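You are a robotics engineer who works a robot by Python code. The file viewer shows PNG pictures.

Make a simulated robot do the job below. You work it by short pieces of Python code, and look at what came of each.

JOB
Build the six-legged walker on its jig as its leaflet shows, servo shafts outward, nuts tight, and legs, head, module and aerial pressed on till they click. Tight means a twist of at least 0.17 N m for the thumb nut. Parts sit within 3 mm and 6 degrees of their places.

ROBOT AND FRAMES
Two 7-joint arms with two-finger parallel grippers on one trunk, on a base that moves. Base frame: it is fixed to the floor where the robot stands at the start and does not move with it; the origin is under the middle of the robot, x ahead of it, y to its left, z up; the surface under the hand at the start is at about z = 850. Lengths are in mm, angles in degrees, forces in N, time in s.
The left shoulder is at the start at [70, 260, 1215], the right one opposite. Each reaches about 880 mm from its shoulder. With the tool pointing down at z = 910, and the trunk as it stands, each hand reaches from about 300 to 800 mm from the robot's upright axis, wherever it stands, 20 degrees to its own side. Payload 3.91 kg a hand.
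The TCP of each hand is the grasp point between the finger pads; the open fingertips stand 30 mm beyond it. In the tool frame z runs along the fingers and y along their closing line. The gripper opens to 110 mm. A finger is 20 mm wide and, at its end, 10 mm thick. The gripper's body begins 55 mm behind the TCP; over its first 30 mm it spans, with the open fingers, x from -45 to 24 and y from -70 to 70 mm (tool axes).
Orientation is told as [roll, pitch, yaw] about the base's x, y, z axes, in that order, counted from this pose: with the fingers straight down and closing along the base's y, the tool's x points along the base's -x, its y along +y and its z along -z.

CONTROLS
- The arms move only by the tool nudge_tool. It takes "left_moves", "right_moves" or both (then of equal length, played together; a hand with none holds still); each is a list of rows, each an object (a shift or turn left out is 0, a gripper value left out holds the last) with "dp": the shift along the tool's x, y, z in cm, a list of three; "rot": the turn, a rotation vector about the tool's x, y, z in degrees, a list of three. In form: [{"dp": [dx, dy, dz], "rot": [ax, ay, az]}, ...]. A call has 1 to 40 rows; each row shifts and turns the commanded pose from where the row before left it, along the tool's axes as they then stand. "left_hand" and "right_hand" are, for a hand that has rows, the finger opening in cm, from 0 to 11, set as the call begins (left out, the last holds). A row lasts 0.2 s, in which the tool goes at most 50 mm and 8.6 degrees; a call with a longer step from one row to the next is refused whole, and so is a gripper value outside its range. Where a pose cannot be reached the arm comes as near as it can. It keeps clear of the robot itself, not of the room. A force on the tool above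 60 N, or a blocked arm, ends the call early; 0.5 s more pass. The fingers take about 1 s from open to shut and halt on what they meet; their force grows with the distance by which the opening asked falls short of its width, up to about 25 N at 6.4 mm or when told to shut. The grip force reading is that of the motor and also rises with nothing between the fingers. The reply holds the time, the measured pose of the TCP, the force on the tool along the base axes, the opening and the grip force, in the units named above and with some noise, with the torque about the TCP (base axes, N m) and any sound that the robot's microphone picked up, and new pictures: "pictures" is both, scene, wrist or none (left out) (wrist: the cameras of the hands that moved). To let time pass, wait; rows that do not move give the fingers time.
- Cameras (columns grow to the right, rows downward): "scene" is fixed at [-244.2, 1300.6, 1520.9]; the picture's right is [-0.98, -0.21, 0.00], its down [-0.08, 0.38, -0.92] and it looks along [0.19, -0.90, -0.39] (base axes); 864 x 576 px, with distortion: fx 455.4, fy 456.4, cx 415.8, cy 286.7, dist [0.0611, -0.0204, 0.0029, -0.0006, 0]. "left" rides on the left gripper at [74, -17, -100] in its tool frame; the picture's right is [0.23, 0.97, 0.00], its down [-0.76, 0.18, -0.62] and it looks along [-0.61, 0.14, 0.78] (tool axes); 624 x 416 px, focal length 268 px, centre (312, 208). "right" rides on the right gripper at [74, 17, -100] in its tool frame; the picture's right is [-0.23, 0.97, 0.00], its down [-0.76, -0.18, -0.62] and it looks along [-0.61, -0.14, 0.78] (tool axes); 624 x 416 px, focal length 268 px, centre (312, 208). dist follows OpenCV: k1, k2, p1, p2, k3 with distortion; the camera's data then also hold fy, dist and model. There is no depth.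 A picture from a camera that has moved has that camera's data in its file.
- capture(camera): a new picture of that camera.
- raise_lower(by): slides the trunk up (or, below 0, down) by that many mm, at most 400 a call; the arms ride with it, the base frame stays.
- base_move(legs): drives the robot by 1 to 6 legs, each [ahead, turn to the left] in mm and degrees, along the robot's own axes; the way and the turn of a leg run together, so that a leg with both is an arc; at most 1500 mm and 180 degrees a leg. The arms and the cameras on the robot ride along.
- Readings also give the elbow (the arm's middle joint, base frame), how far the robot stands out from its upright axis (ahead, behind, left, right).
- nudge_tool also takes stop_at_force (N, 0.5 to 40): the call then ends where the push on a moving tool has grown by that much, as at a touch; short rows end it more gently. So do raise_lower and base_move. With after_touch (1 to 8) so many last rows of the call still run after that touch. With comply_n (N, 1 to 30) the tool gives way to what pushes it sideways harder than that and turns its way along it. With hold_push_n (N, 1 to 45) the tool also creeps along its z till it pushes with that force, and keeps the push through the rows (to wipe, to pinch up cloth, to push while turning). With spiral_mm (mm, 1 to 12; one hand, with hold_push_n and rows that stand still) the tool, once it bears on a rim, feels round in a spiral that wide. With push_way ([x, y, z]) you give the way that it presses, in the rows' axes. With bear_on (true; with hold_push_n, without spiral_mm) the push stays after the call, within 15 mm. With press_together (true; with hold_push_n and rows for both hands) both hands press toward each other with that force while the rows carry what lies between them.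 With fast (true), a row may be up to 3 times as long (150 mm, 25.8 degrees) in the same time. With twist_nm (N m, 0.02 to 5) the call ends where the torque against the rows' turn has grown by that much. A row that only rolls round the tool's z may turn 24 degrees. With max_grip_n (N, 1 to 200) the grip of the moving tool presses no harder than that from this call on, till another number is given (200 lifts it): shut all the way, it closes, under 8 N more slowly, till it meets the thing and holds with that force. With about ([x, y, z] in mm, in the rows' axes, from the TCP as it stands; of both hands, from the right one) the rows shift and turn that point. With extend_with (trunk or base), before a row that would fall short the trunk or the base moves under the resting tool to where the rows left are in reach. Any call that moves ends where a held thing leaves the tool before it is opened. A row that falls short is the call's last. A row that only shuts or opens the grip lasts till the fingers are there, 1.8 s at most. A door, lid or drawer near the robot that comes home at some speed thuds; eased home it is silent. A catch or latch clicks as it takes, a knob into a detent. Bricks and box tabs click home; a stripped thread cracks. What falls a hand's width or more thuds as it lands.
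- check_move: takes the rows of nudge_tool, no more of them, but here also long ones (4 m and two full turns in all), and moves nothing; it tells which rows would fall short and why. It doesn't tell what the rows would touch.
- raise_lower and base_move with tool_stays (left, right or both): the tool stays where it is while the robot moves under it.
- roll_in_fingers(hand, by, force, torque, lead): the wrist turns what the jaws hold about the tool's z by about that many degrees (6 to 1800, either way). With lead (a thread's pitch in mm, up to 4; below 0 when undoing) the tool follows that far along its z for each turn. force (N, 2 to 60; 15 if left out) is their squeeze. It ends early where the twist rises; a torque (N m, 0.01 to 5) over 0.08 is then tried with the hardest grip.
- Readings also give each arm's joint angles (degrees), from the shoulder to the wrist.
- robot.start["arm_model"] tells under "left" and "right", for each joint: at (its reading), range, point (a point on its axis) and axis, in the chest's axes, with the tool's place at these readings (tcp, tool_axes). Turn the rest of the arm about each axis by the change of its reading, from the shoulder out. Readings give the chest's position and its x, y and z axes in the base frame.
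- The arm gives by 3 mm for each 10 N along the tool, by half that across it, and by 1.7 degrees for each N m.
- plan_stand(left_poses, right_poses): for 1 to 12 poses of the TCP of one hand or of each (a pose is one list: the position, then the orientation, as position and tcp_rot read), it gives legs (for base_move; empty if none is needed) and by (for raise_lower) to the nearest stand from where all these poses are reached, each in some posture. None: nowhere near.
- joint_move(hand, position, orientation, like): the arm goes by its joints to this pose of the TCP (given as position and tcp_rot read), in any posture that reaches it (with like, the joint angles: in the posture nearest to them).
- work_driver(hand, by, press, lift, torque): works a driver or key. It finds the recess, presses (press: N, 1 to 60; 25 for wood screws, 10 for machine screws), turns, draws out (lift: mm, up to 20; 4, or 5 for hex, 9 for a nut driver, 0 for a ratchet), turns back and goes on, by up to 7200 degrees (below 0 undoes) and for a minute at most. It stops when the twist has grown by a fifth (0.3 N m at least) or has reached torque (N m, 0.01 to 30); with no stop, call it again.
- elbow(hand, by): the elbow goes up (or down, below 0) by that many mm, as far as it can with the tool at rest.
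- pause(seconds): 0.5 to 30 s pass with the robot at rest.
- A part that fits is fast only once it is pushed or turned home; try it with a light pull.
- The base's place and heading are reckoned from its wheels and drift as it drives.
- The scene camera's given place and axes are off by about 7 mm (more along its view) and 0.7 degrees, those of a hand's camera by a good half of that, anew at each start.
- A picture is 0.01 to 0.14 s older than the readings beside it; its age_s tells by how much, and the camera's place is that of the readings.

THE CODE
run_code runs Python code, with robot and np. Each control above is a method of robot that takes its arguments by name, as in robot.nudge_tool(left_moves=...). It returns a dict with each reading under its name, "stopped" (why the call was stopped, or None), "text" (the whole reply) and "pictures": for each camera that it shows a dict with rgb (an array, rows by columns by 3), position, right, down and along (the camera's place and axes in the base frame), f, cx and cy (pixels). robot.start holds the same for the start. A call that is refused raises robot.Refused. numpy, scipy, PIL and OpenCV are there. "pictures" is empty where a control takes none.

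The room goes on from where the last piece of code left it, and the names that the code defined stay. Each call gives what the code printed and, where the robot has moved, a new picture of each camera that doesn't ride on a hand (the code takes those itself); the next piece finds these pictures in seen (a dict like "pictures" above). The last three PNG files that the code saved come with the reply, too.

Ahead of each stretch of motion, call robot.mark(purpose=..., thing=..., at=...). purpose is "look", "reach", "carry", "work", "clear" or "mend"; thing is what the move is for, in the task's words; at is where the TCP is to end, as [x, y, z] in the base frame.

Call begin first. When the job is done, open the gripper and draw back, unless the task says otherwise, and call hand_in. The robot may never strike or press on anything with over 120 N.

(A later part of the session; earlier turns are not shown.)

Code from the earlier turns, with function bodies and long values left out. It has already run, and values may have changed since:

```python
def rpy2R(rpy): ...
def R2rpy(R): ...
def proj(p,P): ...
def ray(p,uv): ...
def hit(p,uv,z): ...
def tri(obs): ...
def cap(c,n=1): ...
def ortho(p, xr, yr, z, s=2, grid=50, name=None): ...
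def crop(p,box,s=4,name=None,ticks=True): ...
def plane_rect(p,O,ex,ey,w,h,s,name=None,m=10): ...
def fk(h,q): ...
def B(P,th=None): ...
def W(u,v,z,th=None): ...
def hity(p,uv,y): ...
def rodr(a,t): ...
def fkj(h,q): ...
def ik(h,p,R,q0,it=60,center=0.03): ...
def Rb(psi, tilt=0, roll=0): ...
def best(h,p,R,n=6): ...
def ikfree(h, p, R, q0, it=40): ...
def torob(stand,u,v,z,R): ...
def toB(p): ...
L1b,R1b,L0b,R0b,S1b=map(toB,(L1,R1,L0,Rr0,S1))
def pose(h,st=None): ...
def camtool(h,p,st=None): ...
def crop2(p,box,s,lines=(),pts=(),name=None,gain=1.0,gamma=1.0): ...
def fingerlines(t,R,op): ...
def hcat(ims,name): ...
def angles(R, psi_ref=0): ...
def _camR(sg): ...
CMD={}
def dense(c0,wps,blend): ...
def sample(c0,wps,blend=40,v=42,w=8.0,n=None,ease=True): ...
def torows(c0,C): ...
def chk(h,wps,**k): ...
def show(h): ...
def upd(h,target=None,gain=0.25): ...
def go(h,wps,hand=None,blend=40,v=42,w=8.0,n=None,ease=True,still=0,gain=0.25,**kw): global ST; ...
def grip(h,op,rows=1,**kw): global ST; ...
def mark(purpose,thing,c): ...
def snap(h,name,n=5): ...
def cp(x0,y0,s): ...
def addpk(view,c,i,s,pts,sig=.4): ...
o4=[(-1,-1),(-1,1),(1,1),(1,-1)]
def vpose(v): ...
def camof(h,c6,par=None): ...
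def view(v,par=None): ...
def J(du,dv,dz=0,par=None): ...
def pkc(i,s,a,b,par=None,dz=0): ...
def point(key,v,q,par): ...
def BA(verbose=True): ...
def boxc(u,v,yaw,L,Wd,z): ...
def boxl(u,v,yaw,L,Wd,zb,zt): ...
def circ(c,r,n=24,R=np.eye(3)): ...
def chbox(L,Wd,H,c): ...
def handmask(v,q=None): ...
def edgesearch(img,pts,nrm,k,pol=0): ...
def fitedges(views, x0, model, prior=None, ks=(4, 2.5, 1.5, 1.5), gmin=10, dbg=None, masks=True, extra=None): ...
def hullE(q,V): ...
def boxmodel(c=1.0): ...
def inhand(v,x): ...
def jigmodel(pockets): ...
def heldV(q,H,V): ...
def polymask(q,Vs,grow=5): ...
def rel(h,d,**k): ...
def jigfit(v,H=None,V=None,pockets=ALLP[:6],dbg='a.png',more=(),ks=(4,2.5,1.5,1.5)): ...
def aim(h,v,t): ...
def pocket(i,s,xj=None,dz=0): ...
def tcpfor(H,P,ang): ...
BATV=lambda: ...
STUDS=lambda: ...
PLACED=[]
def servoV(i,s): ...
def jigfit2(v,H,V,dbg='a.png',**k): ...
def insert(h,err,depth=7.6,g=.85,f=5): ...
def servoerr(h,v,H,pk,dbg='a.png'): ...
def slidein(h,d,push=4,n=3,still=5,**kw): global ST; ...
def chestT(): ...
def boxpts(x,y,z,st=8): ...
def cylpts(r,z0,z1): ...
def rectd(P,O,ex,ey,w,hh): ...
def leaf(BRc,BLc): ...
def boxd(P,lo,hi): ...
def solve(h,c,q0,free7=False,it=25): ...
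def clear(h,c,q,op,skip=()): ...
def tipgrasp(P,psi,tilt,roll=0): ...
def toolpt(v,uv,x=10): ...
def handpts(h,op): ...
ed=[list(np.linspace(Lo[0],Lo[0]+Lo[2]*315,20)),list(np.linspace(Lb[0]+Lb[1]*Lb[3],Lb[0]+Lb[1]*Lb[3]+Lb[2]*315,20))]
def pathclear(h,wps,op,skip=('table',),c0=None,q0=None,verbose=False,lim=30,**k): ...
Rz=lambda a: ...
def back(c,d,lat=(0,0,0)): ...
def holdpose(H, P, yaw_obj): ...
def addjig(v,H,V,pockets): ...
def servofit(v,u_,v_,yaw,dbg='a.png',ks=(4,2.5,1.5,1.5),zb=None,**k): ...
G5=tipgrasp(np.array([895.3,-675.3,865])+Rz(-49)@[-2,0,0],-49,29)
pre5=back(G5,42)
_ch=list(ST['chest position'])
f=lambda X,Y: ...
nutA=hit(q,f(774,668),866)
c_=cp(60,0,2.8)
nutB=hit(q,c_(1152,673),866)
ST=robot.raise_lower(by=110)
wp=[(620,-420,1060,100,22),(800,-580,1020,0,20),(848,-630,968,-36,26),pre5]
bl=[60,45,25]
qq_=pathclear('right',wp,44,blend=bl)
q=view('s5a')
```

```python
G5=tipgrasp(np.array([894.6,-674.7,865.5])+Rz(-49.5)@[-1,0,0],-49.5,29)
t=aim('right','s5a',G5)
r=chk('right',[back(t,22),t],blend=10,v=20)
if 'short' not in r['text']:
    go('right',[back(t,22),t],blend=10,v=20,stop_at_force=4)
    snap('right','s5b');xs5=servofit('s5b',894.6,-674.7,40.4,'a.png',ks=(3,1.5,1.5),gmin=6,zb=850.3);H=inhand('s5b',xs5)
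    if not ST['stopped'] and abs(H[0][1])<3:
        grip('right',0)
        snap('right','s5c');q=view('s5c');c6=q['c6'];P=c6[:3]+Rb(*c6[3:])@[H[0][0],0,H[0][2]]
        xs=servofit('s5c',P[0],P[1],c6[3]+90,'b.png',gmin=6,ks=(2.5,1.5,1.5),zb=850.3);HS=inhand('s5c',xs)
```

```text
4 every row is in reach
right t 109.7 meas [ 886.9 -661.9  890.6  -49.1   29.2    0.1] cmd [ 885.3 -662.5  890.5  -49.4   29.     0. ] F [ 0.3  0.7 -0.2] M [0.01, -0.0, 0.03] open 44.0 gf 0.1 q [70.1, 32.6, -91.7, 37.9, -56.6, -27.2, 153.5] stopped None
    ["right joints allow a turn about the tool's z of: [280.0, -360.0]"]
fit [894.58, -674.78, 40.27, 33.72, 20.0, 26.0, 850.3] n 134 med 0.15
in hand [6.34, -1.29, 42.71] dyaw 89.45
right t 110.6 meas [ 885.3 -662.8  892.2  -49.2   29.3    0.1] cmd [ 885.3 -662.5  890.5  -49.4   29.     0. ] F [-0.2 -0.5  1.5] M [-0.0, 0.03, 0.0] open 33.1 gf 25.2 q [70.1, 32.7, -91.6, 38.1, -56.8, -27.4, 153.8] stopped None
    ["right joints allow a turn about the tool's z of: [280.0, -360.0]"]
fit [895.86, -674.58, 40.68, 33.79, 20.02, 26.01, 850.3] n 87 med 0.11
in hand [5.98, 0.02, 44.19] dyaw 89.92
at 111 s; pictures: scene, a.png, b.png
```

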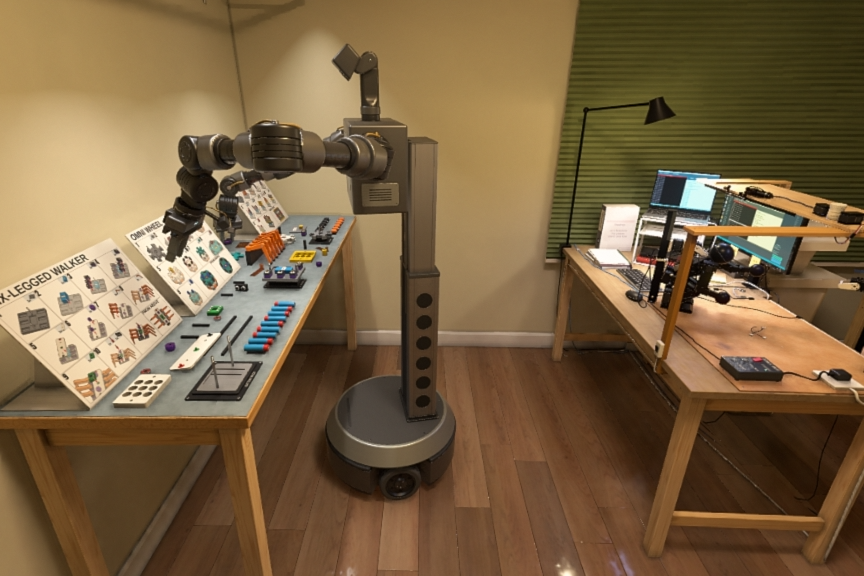

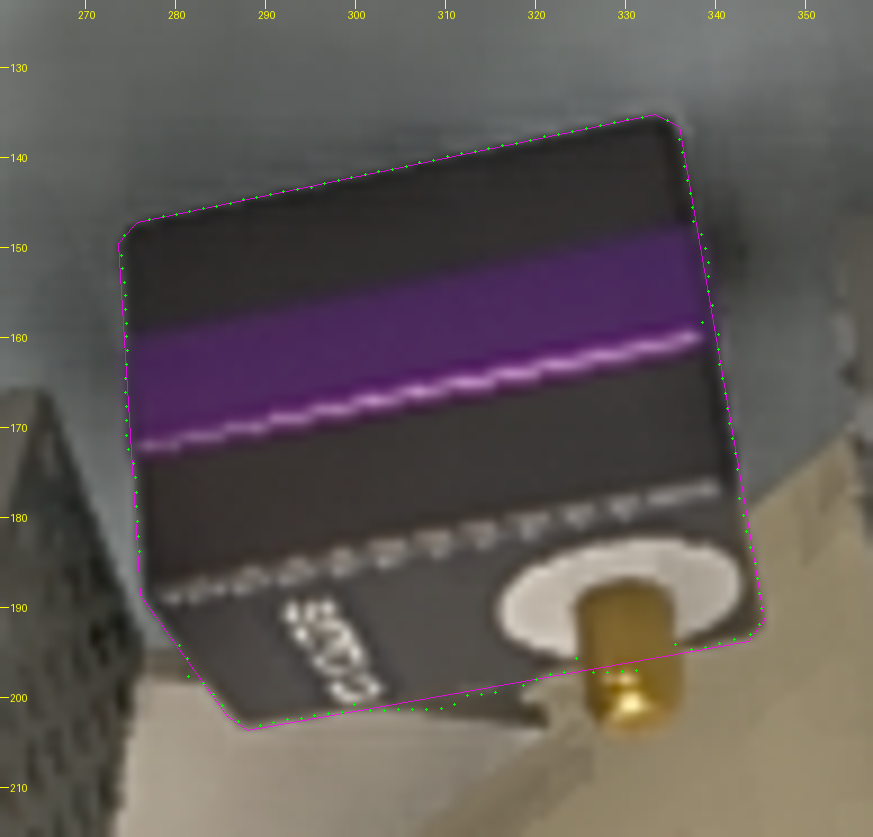

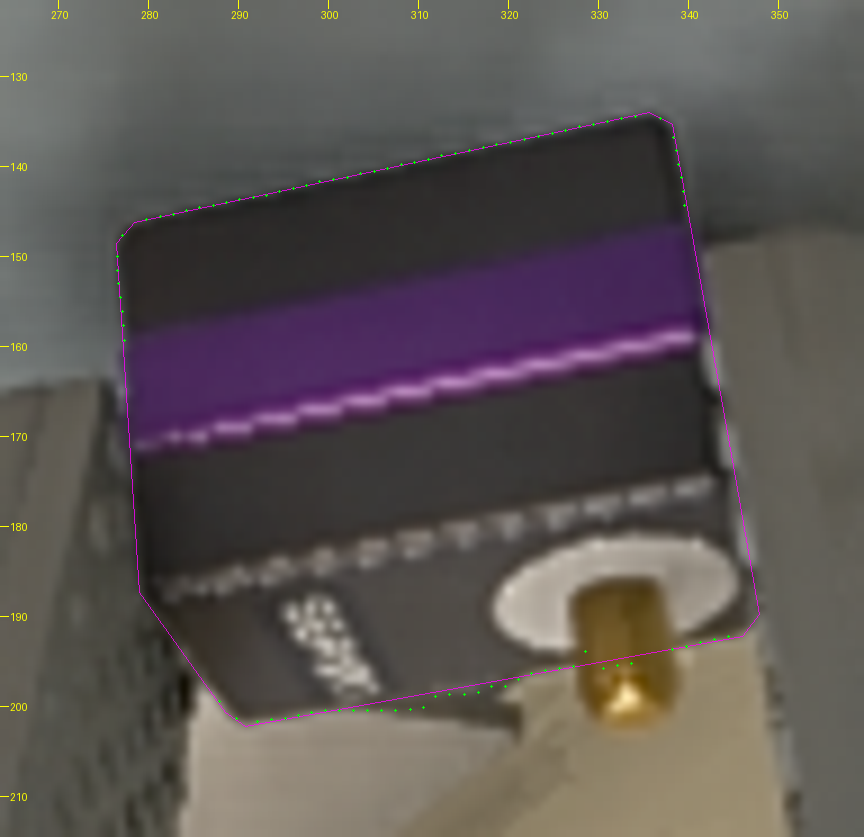

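```python
HS=(np.array([6.25,.08,43.6]),HS[1])
T=holdpose(HS,pocket(1,-1,dz=4),270.35);print(T)
a=T.copy();a[2]+=40
c=CMD['right']
wp=[c+[-2,2,14,0,0,0],(848,-628,968,-36,27),(795,-575,1035,0,22),(620,-380,1060,120,22),a,T];bl=[8,25,45,60,25]
pathclear('right',wp,34,blend=bl)
r=chk('right',wp,blend=bl)
if 'short' not in r['text']:
    mark('carry','servo',T-[0,0,11,0,0,0])
    go('right',wp,blend=bl,still=2)
    e=servoerr('right','s5d',HS,(1,-1),'a.png');q=view('s5d')
    crop2(q,(150,20,500,270),4.3,[[heldV(q,HS,np.array(L))[k] for k in range(len(L))] for L in boxl(0,0,0,34,20,0,26)],name='b.png',gamma=.6)
```

```text
[ 563.8 -262.1  942.4  180.4   29.2    0.1]
n 47 err 248.5 margin 0 qend [ -16.   -3.  -22.  117.   13. -115. -151.] {'wall': (13.9, 'box', 0), 'rack': (29.6, 'elbow', 10)}
33 every row is in reach
right t 117.7 meas [ 563.9 -260.9  945.4  180.4   29.4    0.2] cmd [ 563.8 -261.8  943.2  180.4   29.3    0.1] F [ 0.1 -0.8 -0.6] M [0.02, -0.0, 0.0] open 33.1 gf 24.9 q [85.1, 7.5, -113.5, 81.9, -67.0, 27.8, -3.6] stopped None
    ["right joints allow a turn about the tool's z of: [180.0, -190.0]"]
fit [501.94, -222.75, 896.92, 0.28] n 54 med 0.04
err [0.3, 1.26, 6.34] yaw 0.11
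at 118 s; pictures: scene, a.png, b.png
```

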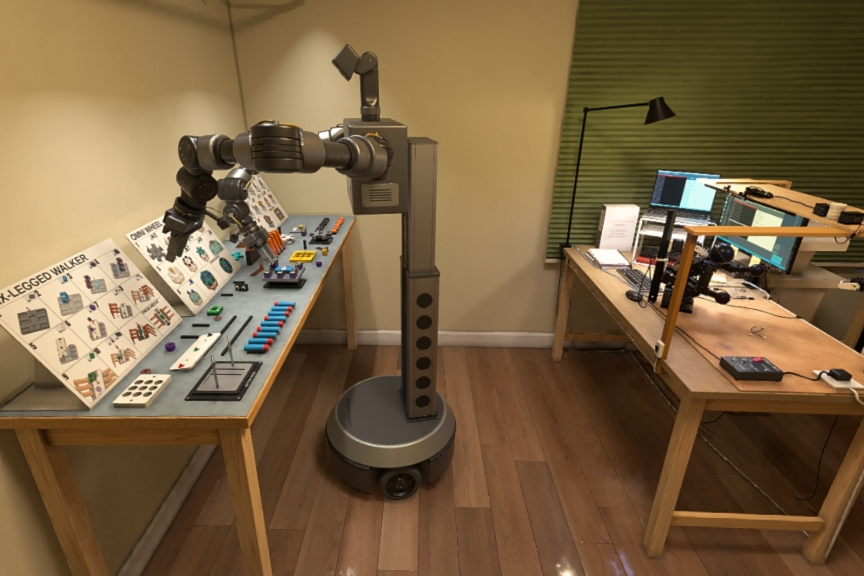

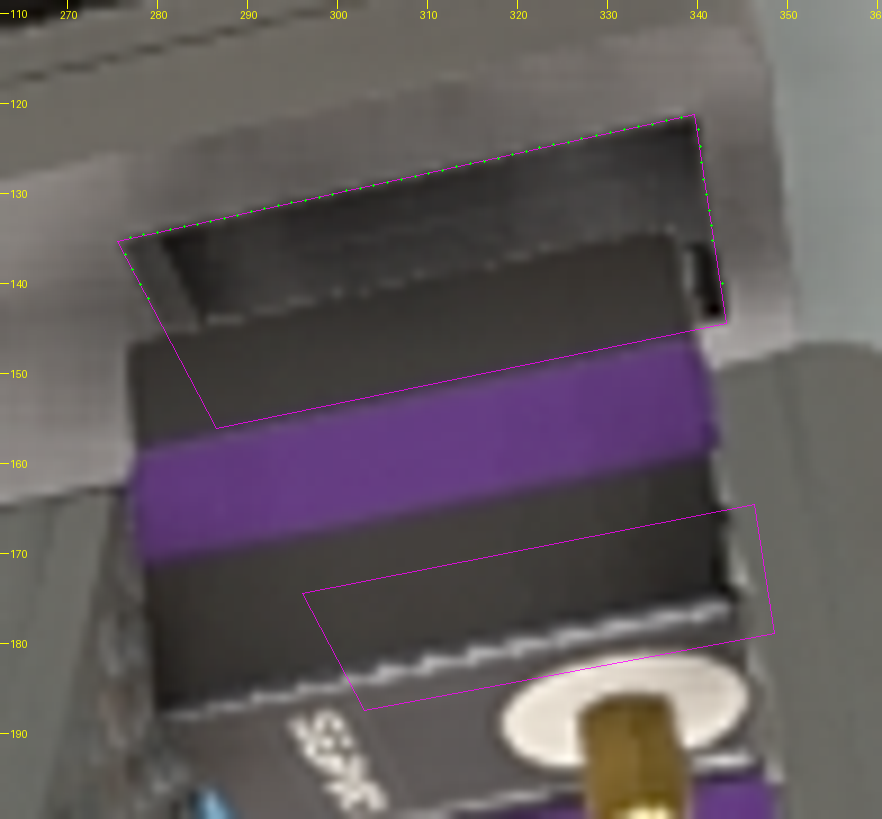

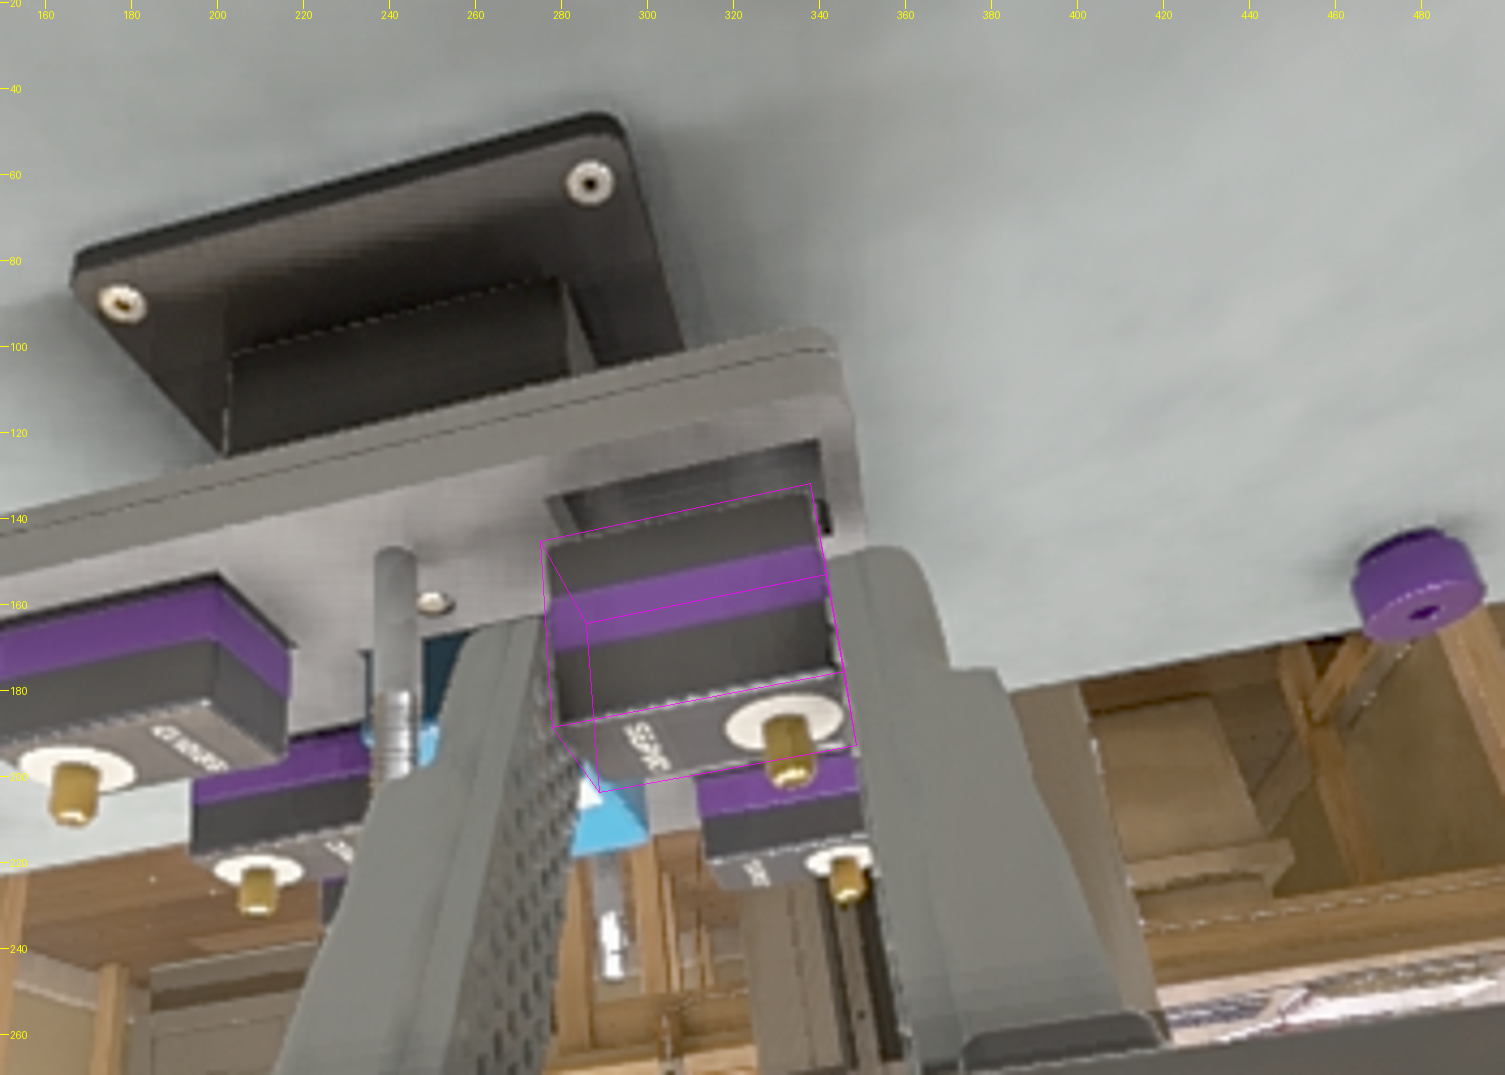

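```python
insert('right',[.1,1.26,6.0],g=.7)
e=servoerr('right','s5e',HS,(1,-1),'a.png');q=view('s5e')
crop2(q,(230,100,380,230),8,name='b.png',gamma=.6)
```

```text
right t 119.5 meas [ 563.  -261.9  939.2  180.5   29.6    0.1] cmd [ 563.  -261.9  939.2  180.5   29.6    0.1] F [ 0.9 -0.2  0.9] M [-0.05, -0.02, 0.01] open 33.1 gf 24.8 q [84.5, 7.4, -113.9, 81.2, -66.9, 27.8, -4.2] stopped stopped in row 6 (right hand): the force on the tool changed by as much as was asked; the commanded pose now lies on the row's line, as far along as the tool got
    ["right joints allow a turn about the tool's z of: [180.0, -180.0]", "stopped in row 6 (right hand): the force on the tool changed by as much as was asked; the commanded pose now lies on the row's line, as far along as the tool got"]
fit [502.25, -222.21, 898.0, 0.47] n 35 med 0.03
err [-0.95, -0.16, 0.06] yaw -0.0
at 119 s; pictures: scene, a.png, b.png
```

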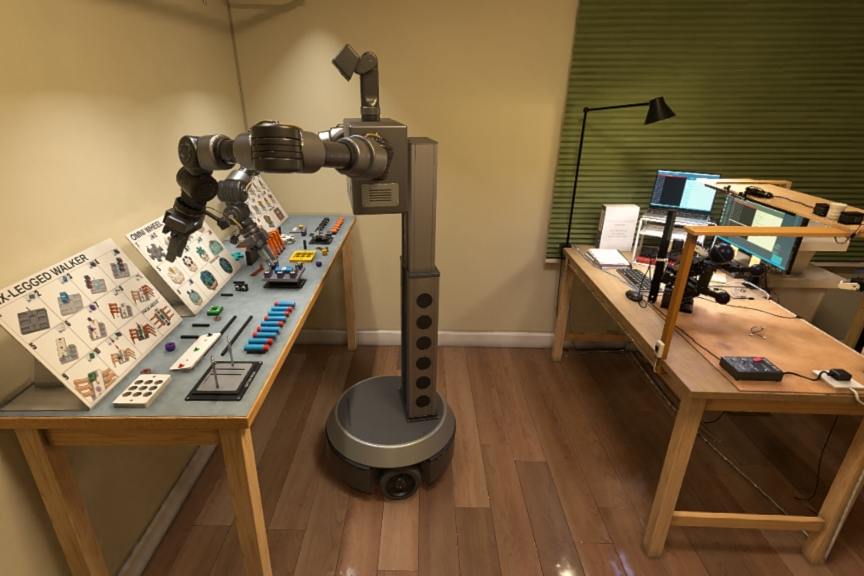

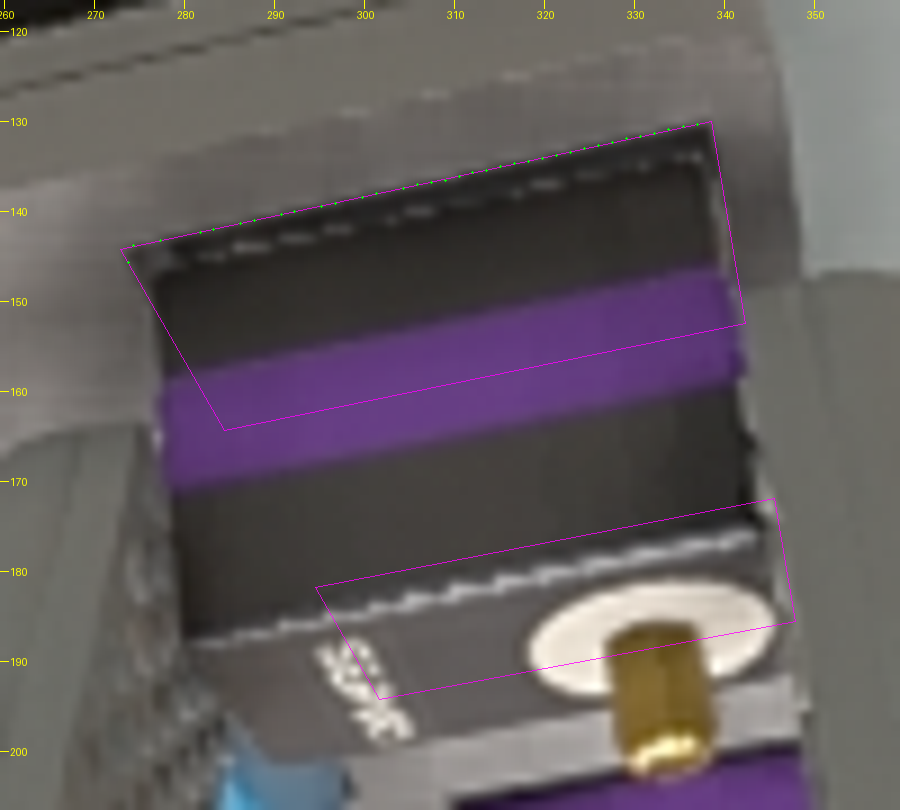

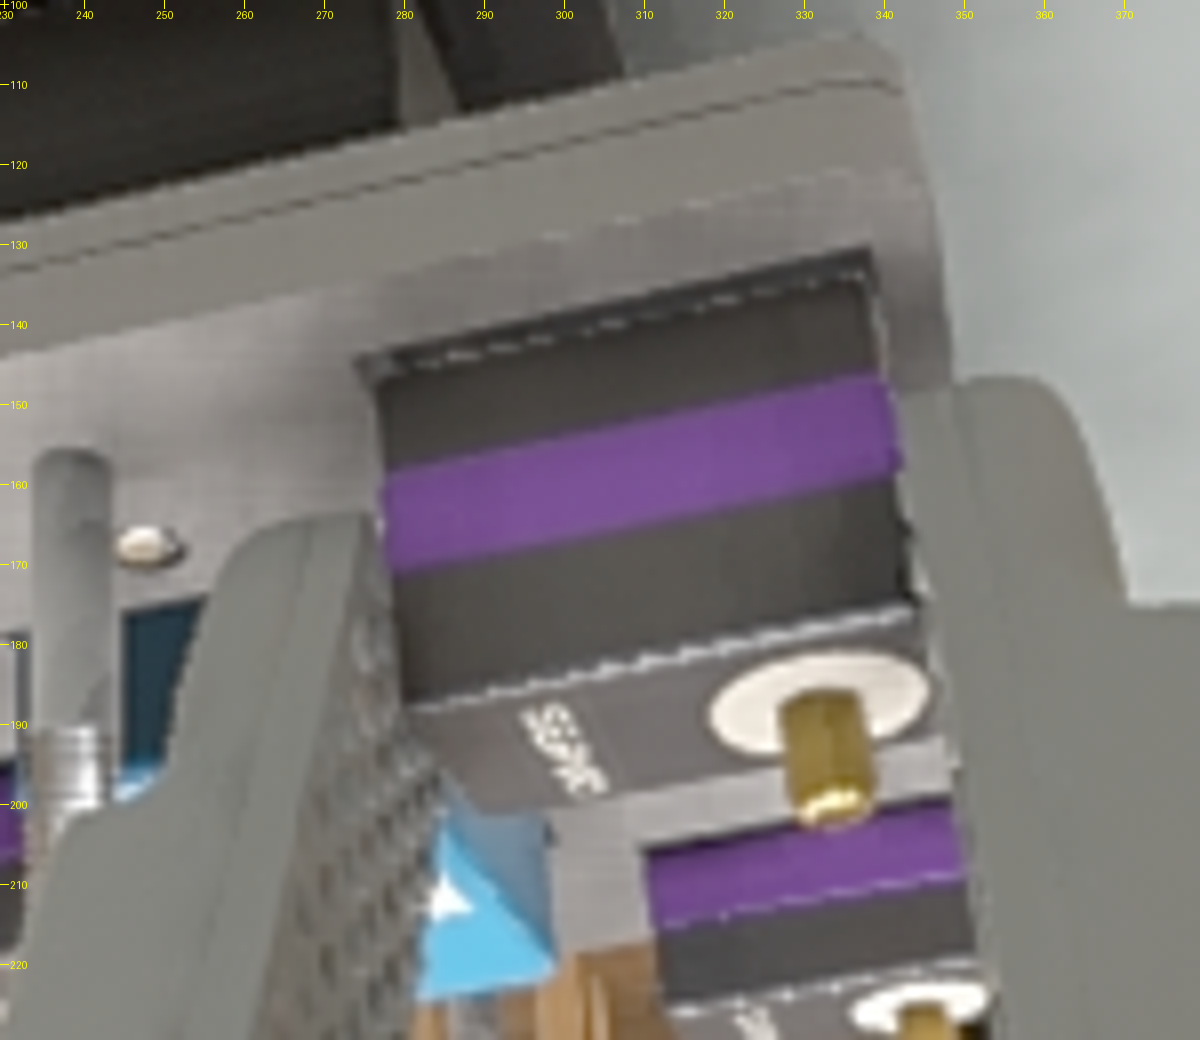

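```python
slidein('right',[1.4,.1],push=4,n=3,still=6)
e=servoerr('right','s5f',HS,(1,-1),'a.png');q=view('s5f')
crop2(q,(230,100,380,230),8,name='b.png',gamma=.6)
```

```text
right t 121.5 meas [ 565.7 -261.6  931.9  180.4   29.1   -0. ] cmd [ 565.7 -261.6  931.9  180.4   29.1   -0. ] F [-0.4  0.6  5.2] M [0.05, 0.08, -0.02] open 33.1 gf 25.1 q [83.9, 7.1, -114.3, 80.3, -66.5, 27.3, -4.7] stopped None
    ["right joints allow a turn about the tool's z of: [180.0, -180.0]"]
fit [502.93, -221.81, 896.76, -0.39] n 19 med 0.17
err [1.62, 0.36, -5.9] yaw 0.79
at 122 s; pictures: scene, a.png, b.png
```

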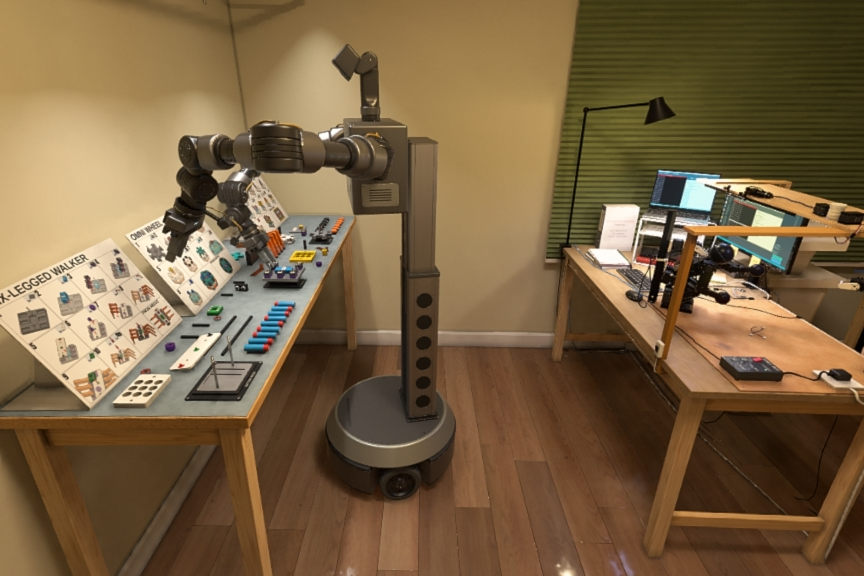

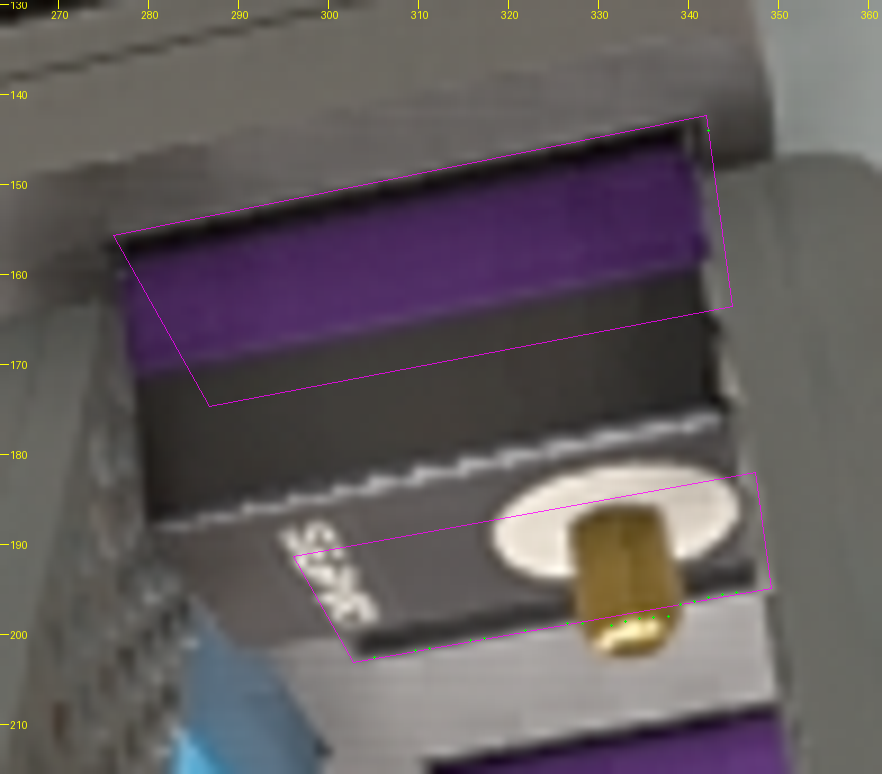

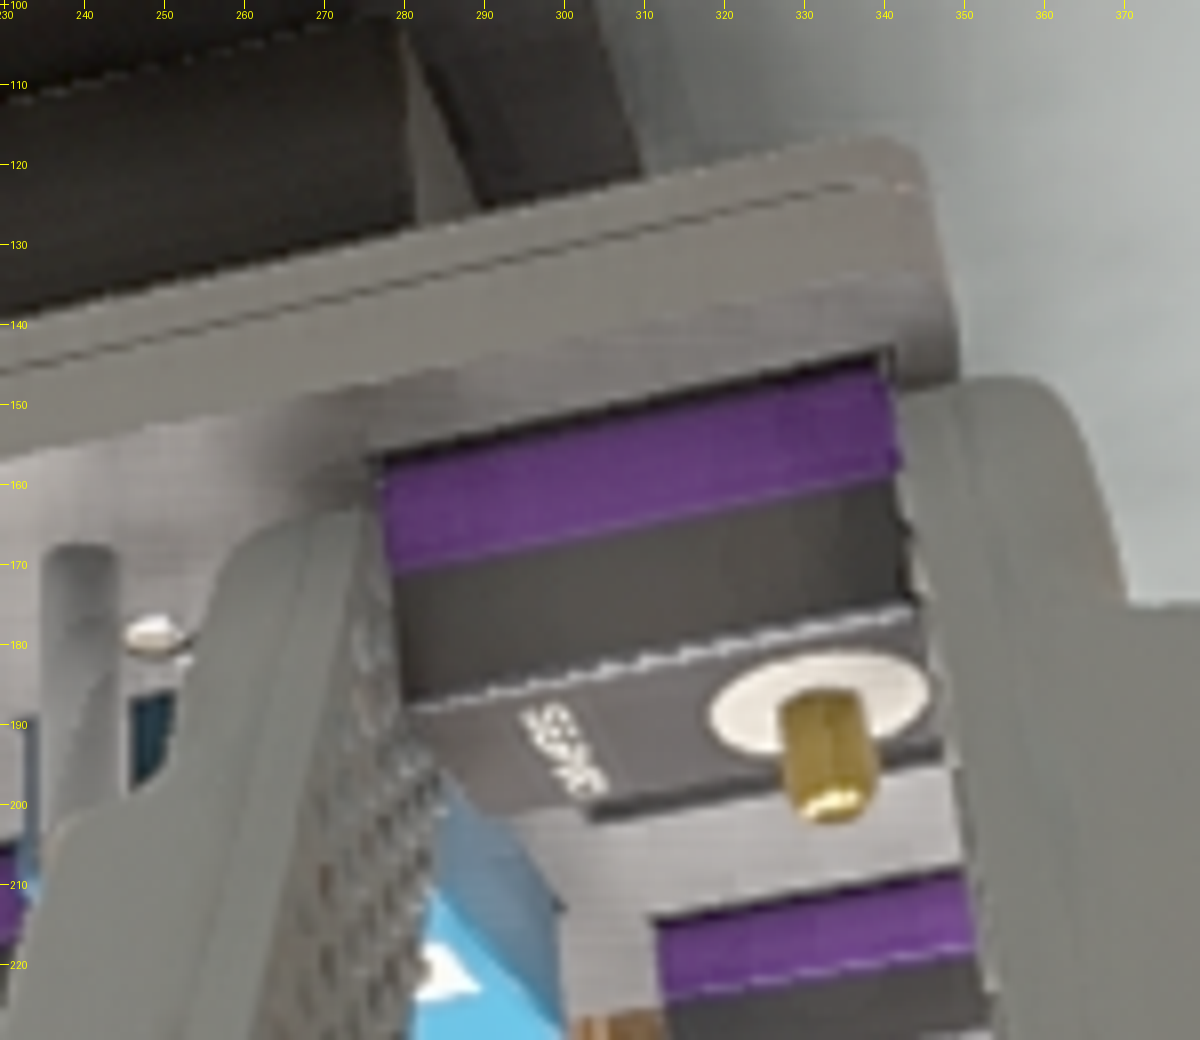

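```python
PLACED.append((1,-1))
c=CMD['right']
wp=[back(c,60,(0,0,10)),(590,-420,1055,150,10),(582,-842,1030,105,0),(582,-842,1000,105,0)];bl=[25,80,25]
r=chk('right',wp,blend=bl)
if 'short' not in r['text']:
    mark('clear','servo',back(c,60))
    grip('right',40)
    mark('reach','servo',(580,-830,892))
    go('right',wp,blend=bl,still=1)
    snap('right','s6a');q=view('s6a');crop2(q,(0,0,624,290),2.5,name='a.png',gamma=.8)
    ortho(q,(480,720),(-930,-700),876,5,grid=20,name='b.png')
```

```text
19 every row is in reach
right t 122.5 meas [ 565.8 -261.4  931.8  180.4   29.1   -0.1] cmd [ 565.7 -261.6  931.9  180.4   29.1   -0. ] F [ 0.4 -0.5 -1.3] M [-0.01, 0.0, -0.02] open 40.3 gf 0.1 q [83.9, 7.1, -114.3, 80.4, -66.5, 27.1, -4.6] stopped None
    ["right joints allow a turn about the tool's z of: [180.0, -180.0]"]
right t 127.0 meas [ 581.4 -844.8  997.2  105.4   -0.    -0.2] cmd [ 581.8 -842.7  999.3  105.1    0.    -0.1] F [-0.3  0.4  0.1] M [-0.0, -0.01, -0.06] open 40.3 gf 0.1 q [98.3, 89.4, -112.9, 95.9, -75.7, -1.4, 3.1] stopped None
    ["right joints allow a turn about the tool's z of: [160.0, -170.0]"]
at 127 s; pictures: scene, a.png, b.png
```

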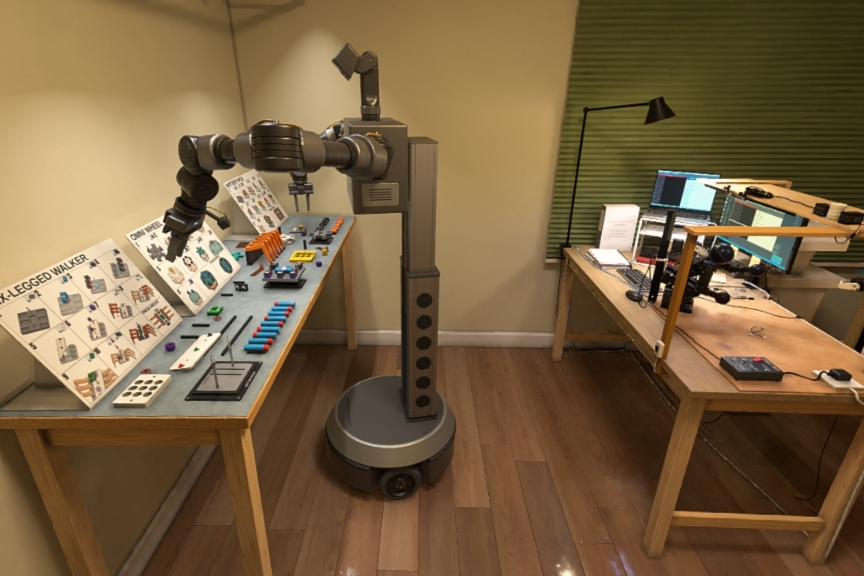

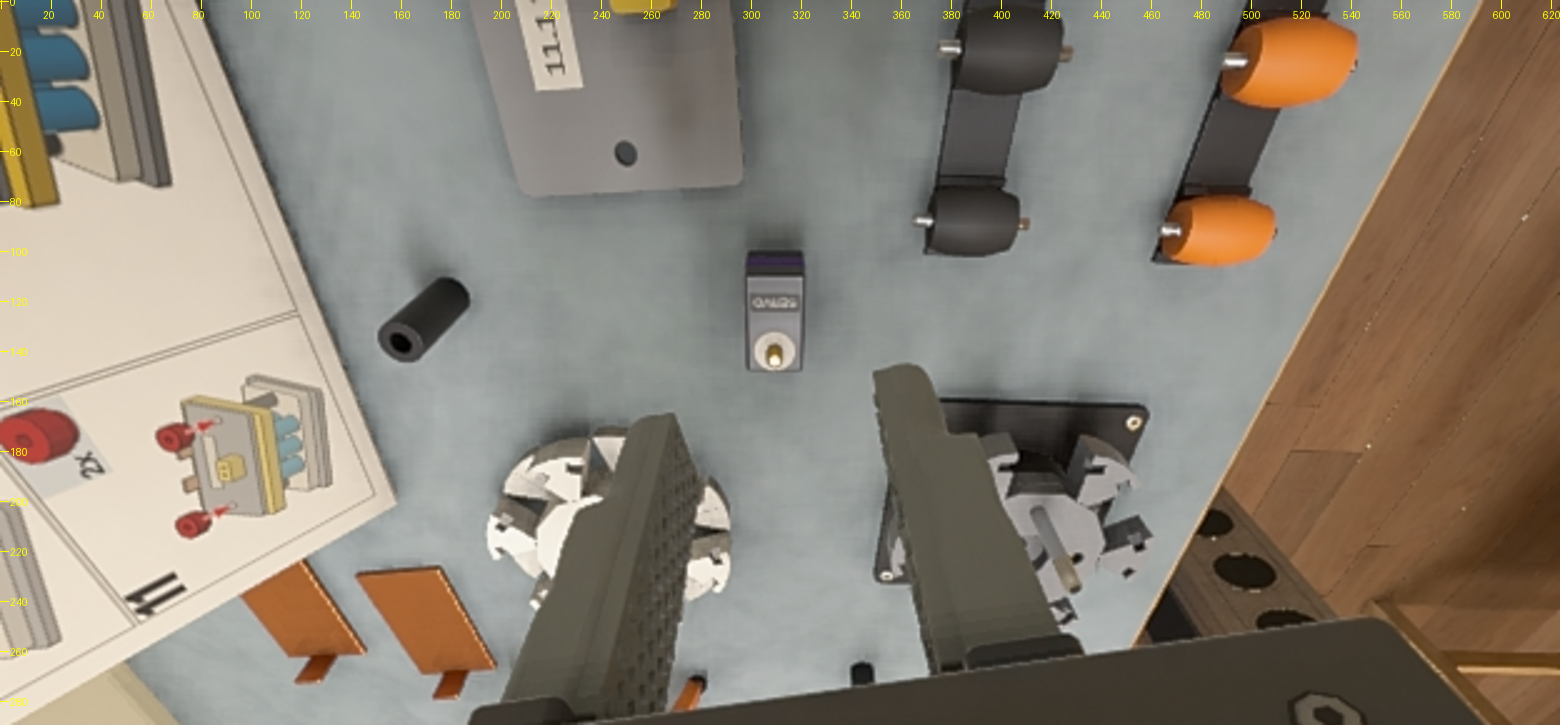

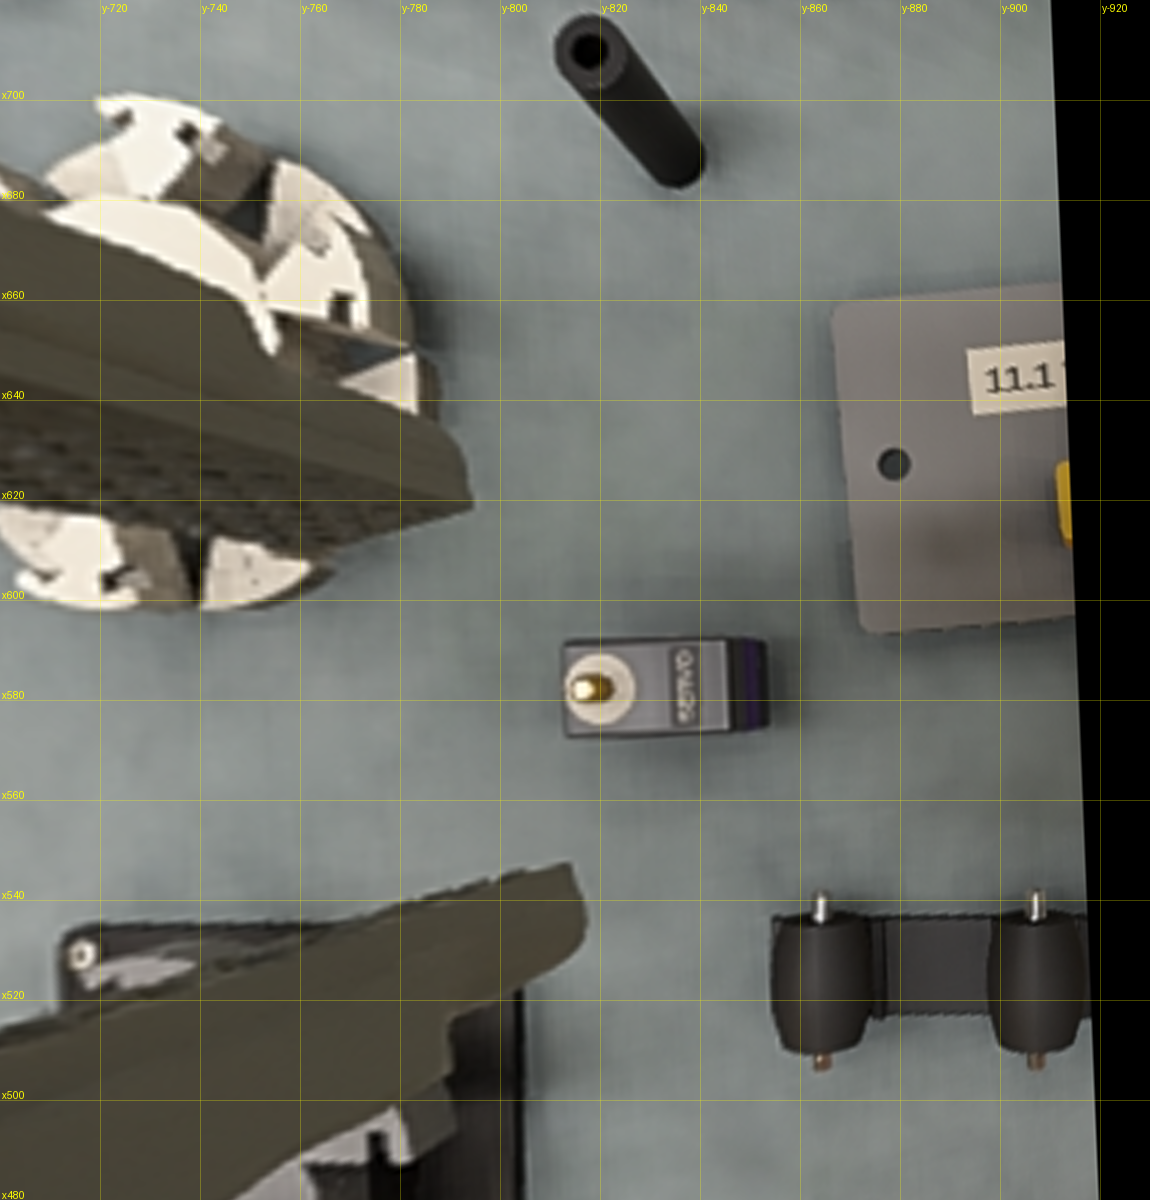

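```python
xs6=servofit('s6a',582.7,-829.5,92,None,zb=850.3)
t=aim('right','s6a',[xs6[0],xs6[1],892,xs6[2]])
a=t.copy();a[2]=935
b=t.copy();b[2]=922
go('right',[a+[0,0,15,0,0,0],b],blend=25,v=35,hand=36)
snap('right','s6a2');xs6=servofit('s6a2',*xs6[:3],'c.png',zb=850.3)
t=aim('right','s6a2',[xs6[0],xs6[1],892,xs6[2]])
if np.abs(t-CMD['right'])[:2].max()<4:
    go('right',[t+[0,0,20,0,0,0],t],blend=6,v=20,stop_at_force=6)
    snap('right','s6b');xs=servofit('s6b',*xs6[:3],'a.png',zb=850.3);H=inhand('s6b',xs)
    if not ST['stopped'] and abs(H[0][0])<3 and abs(H[0][1])<3:
        grip('right',0);snap('right','s6c');c6=view('s6c')['c6'];P=c6[:3]+Rb(*c6[3:])@[H[0][0],0,41.5];xs=servofit('s6c',P[0],P[1],c6[3],'b.png',zb=850.3);HS=inhand('s6c',xs)
```

```text
fit [582.58, -829.67, 91.97, 33.78, 17.71, 26.0, 850.3] n 78 med 0.27
right t 128.2 meas [ 583.  -828.4  919.8   91.9   -0.1   -0.1] cmd [ 583.2 -828.5  921.5   91.8   -0.     0. ] F [-0.9 -1.   0. ] M [0.0, 0.0, 0.03] open 35.9 gf 0.1 q [86.4, 83.9, -118.5, 93.4, -58.0, -2.3, 19.3] stopped None
    ["right joints allow a turn about the tool's z of: [150.0, -190.0]"]
fit [582.51, -829.24, 91.85, 33.81, 19.03, 26.0, 850.3] n 105 med 0.18
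right t 129.7 meas [ 583.3 -830.5  892.8   91.9   -0.1   -0.1] cmd [ 583.3 -829.6  892.7   91.8   -0.     0. ] F [ 0.4  0.2 -0.1] M [-0.0, 0.04, 0.01] open 35.9 gf 0.2 q [81.7, 81.4, -120.0, 90.5, -51.9, -1.6, 19.1] stopped None
    ["right joints allow a turn about the tool's z of: [150.0, -190.0]"]
fit [583.39, -828.85, 91.82, 34.43, 18.78, 26.0, 850.3] n 124 med 0.15
in hand [-1.02, -0.36, 42.35] dyaw -0.04
right t 130.5 meas [ 582.9 -828.5  892.3   91.9   -0.1   -0. ] cmd [ 583.3 -829.6  892.7   91.8   -0.     0. ] F [-0.1 -0.3  0.2] M [0.01, -0.0, 0.0] open 19.0 gf 24.9 q [81.7, 81.4, -120.0, 90.6, -51.9, -1.7, 19.2] stopped None
    ["right joints allow a turn about the tool's z of: [150.0, -190.0]"]
fit [583.02, -828.74, 91.95, 34.36, 19.99, 26.0, 850.3] n 54 med 0.1
in hand [-0.01, -0.03, 42.25] dyaw 0.08
at 131 s; pictures: scene, c.png, a.png, b.png
```

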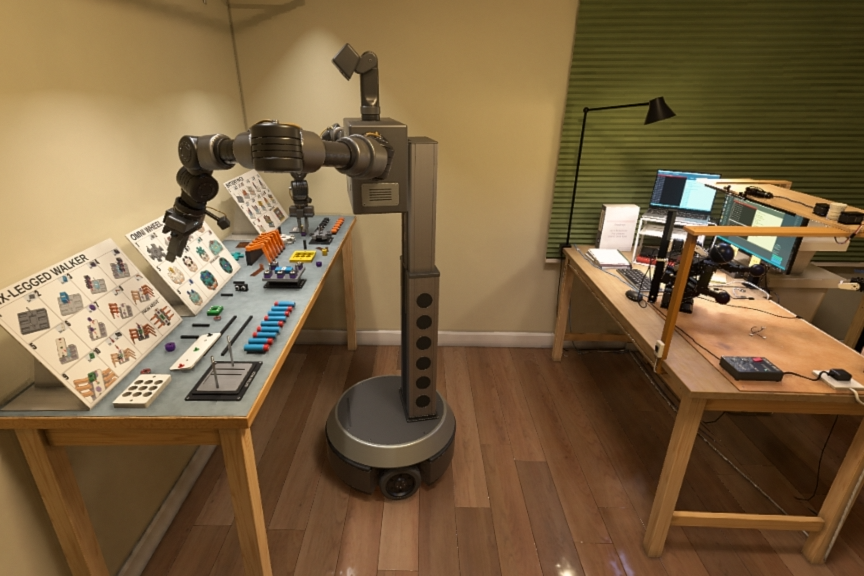

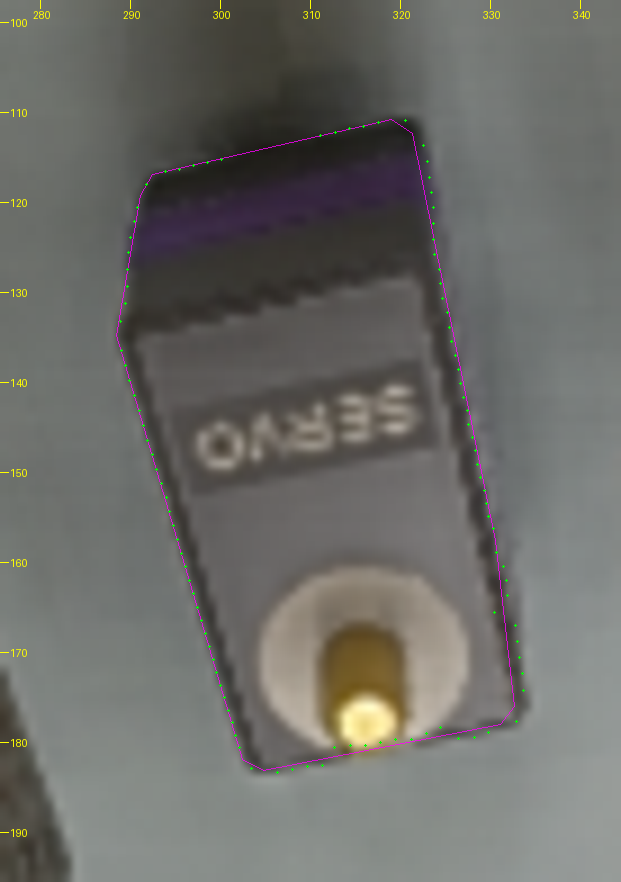

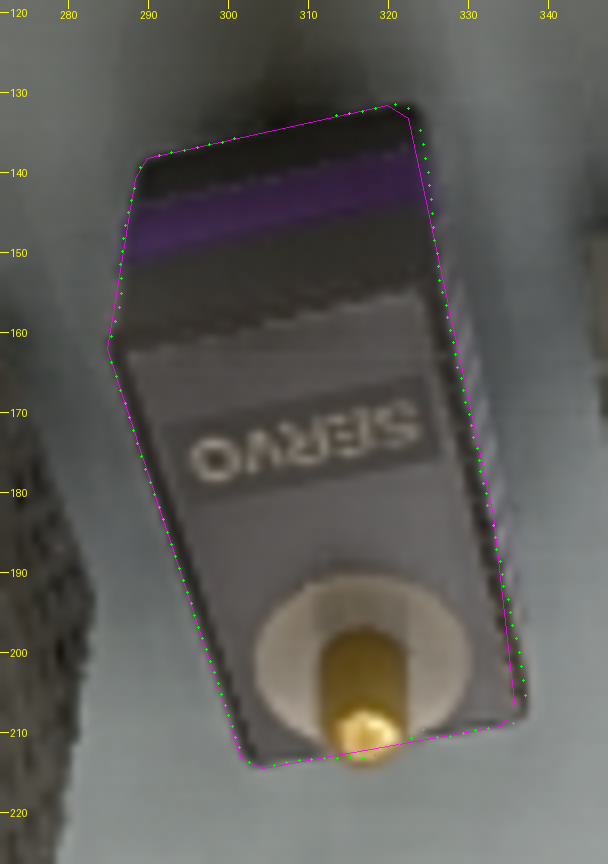

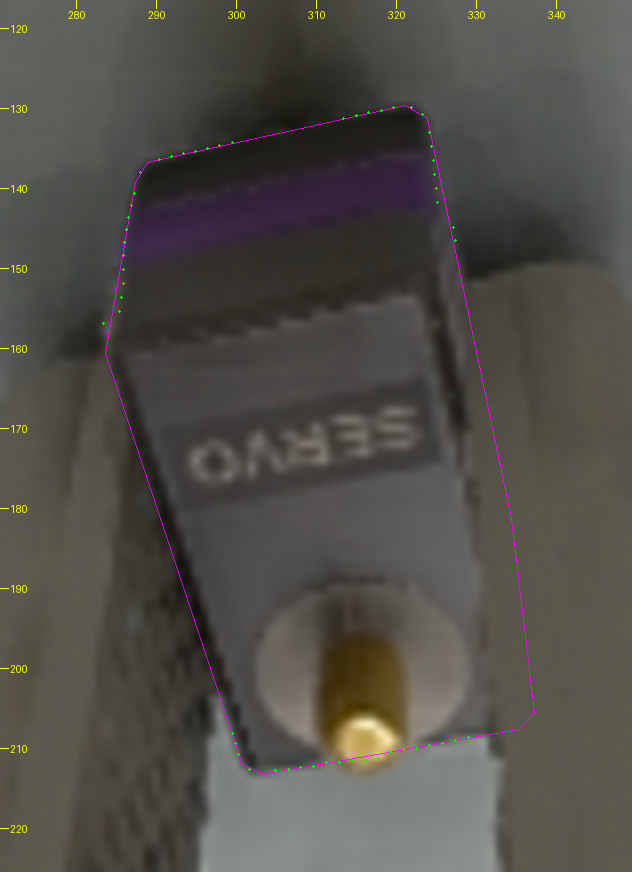

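```python
HS=(np.array([.3,0,41.7]),HS[1])
T=tcpfor(HS,pocket(0,-1,dz=3.5),[270.35,0,0]);a=T.copy();a[2]=990
c=CMD['right'].copy();c[2]=1025
wp=[c,(585,-480,1025,215),a,T];bl=[50,90,22]
r=chk('right',wp,blend=bl)
if 'short' not in r['text']:
    mark('carry','servo',T-[0,0,11,0,0,0])
    go('right',wp,blend=bl,still=2)
    e=servoerr('right','s6d',HS,(0,-1),'a.png');q=view('s6d')
    crop2(q,(100,0,520,270),3.6,[[heldV(q,HS,np.array(L))[k] for k in range(len(L))] for L in boxl(0,0,0,34,20,0,26)]+[[pkc(0,-1,a_,b_) for a_,b_ in o4+o4[:1]]],name='b.png',gamma=.6)
```

```text
28 every row is in reach
right t 136.7 meas [ 504.5 -262.8  943.2  270.3   -0.3    0.2] cmd [ 503.3 -262.8  942.7  270.3   -0.1    0.1] F [-1.2  0.7 -0.6] M [-0.02, -0.01, 0.0] open 19.0 gf 25.1 q [88.5, 3.9, -116.2, 114.6, -66.0, -12.1, -59.8] stopped None
    ["right joints allow a turn about the tool's z of: [230.0, -120.0]"]
fit [501.0, -222.11, 897.47, 1.08] n 21 med 0.06
err [1.65, -0.08, 4.01] yaw -0.73
at 137 s; pictures: scene, a.png, b.png
```

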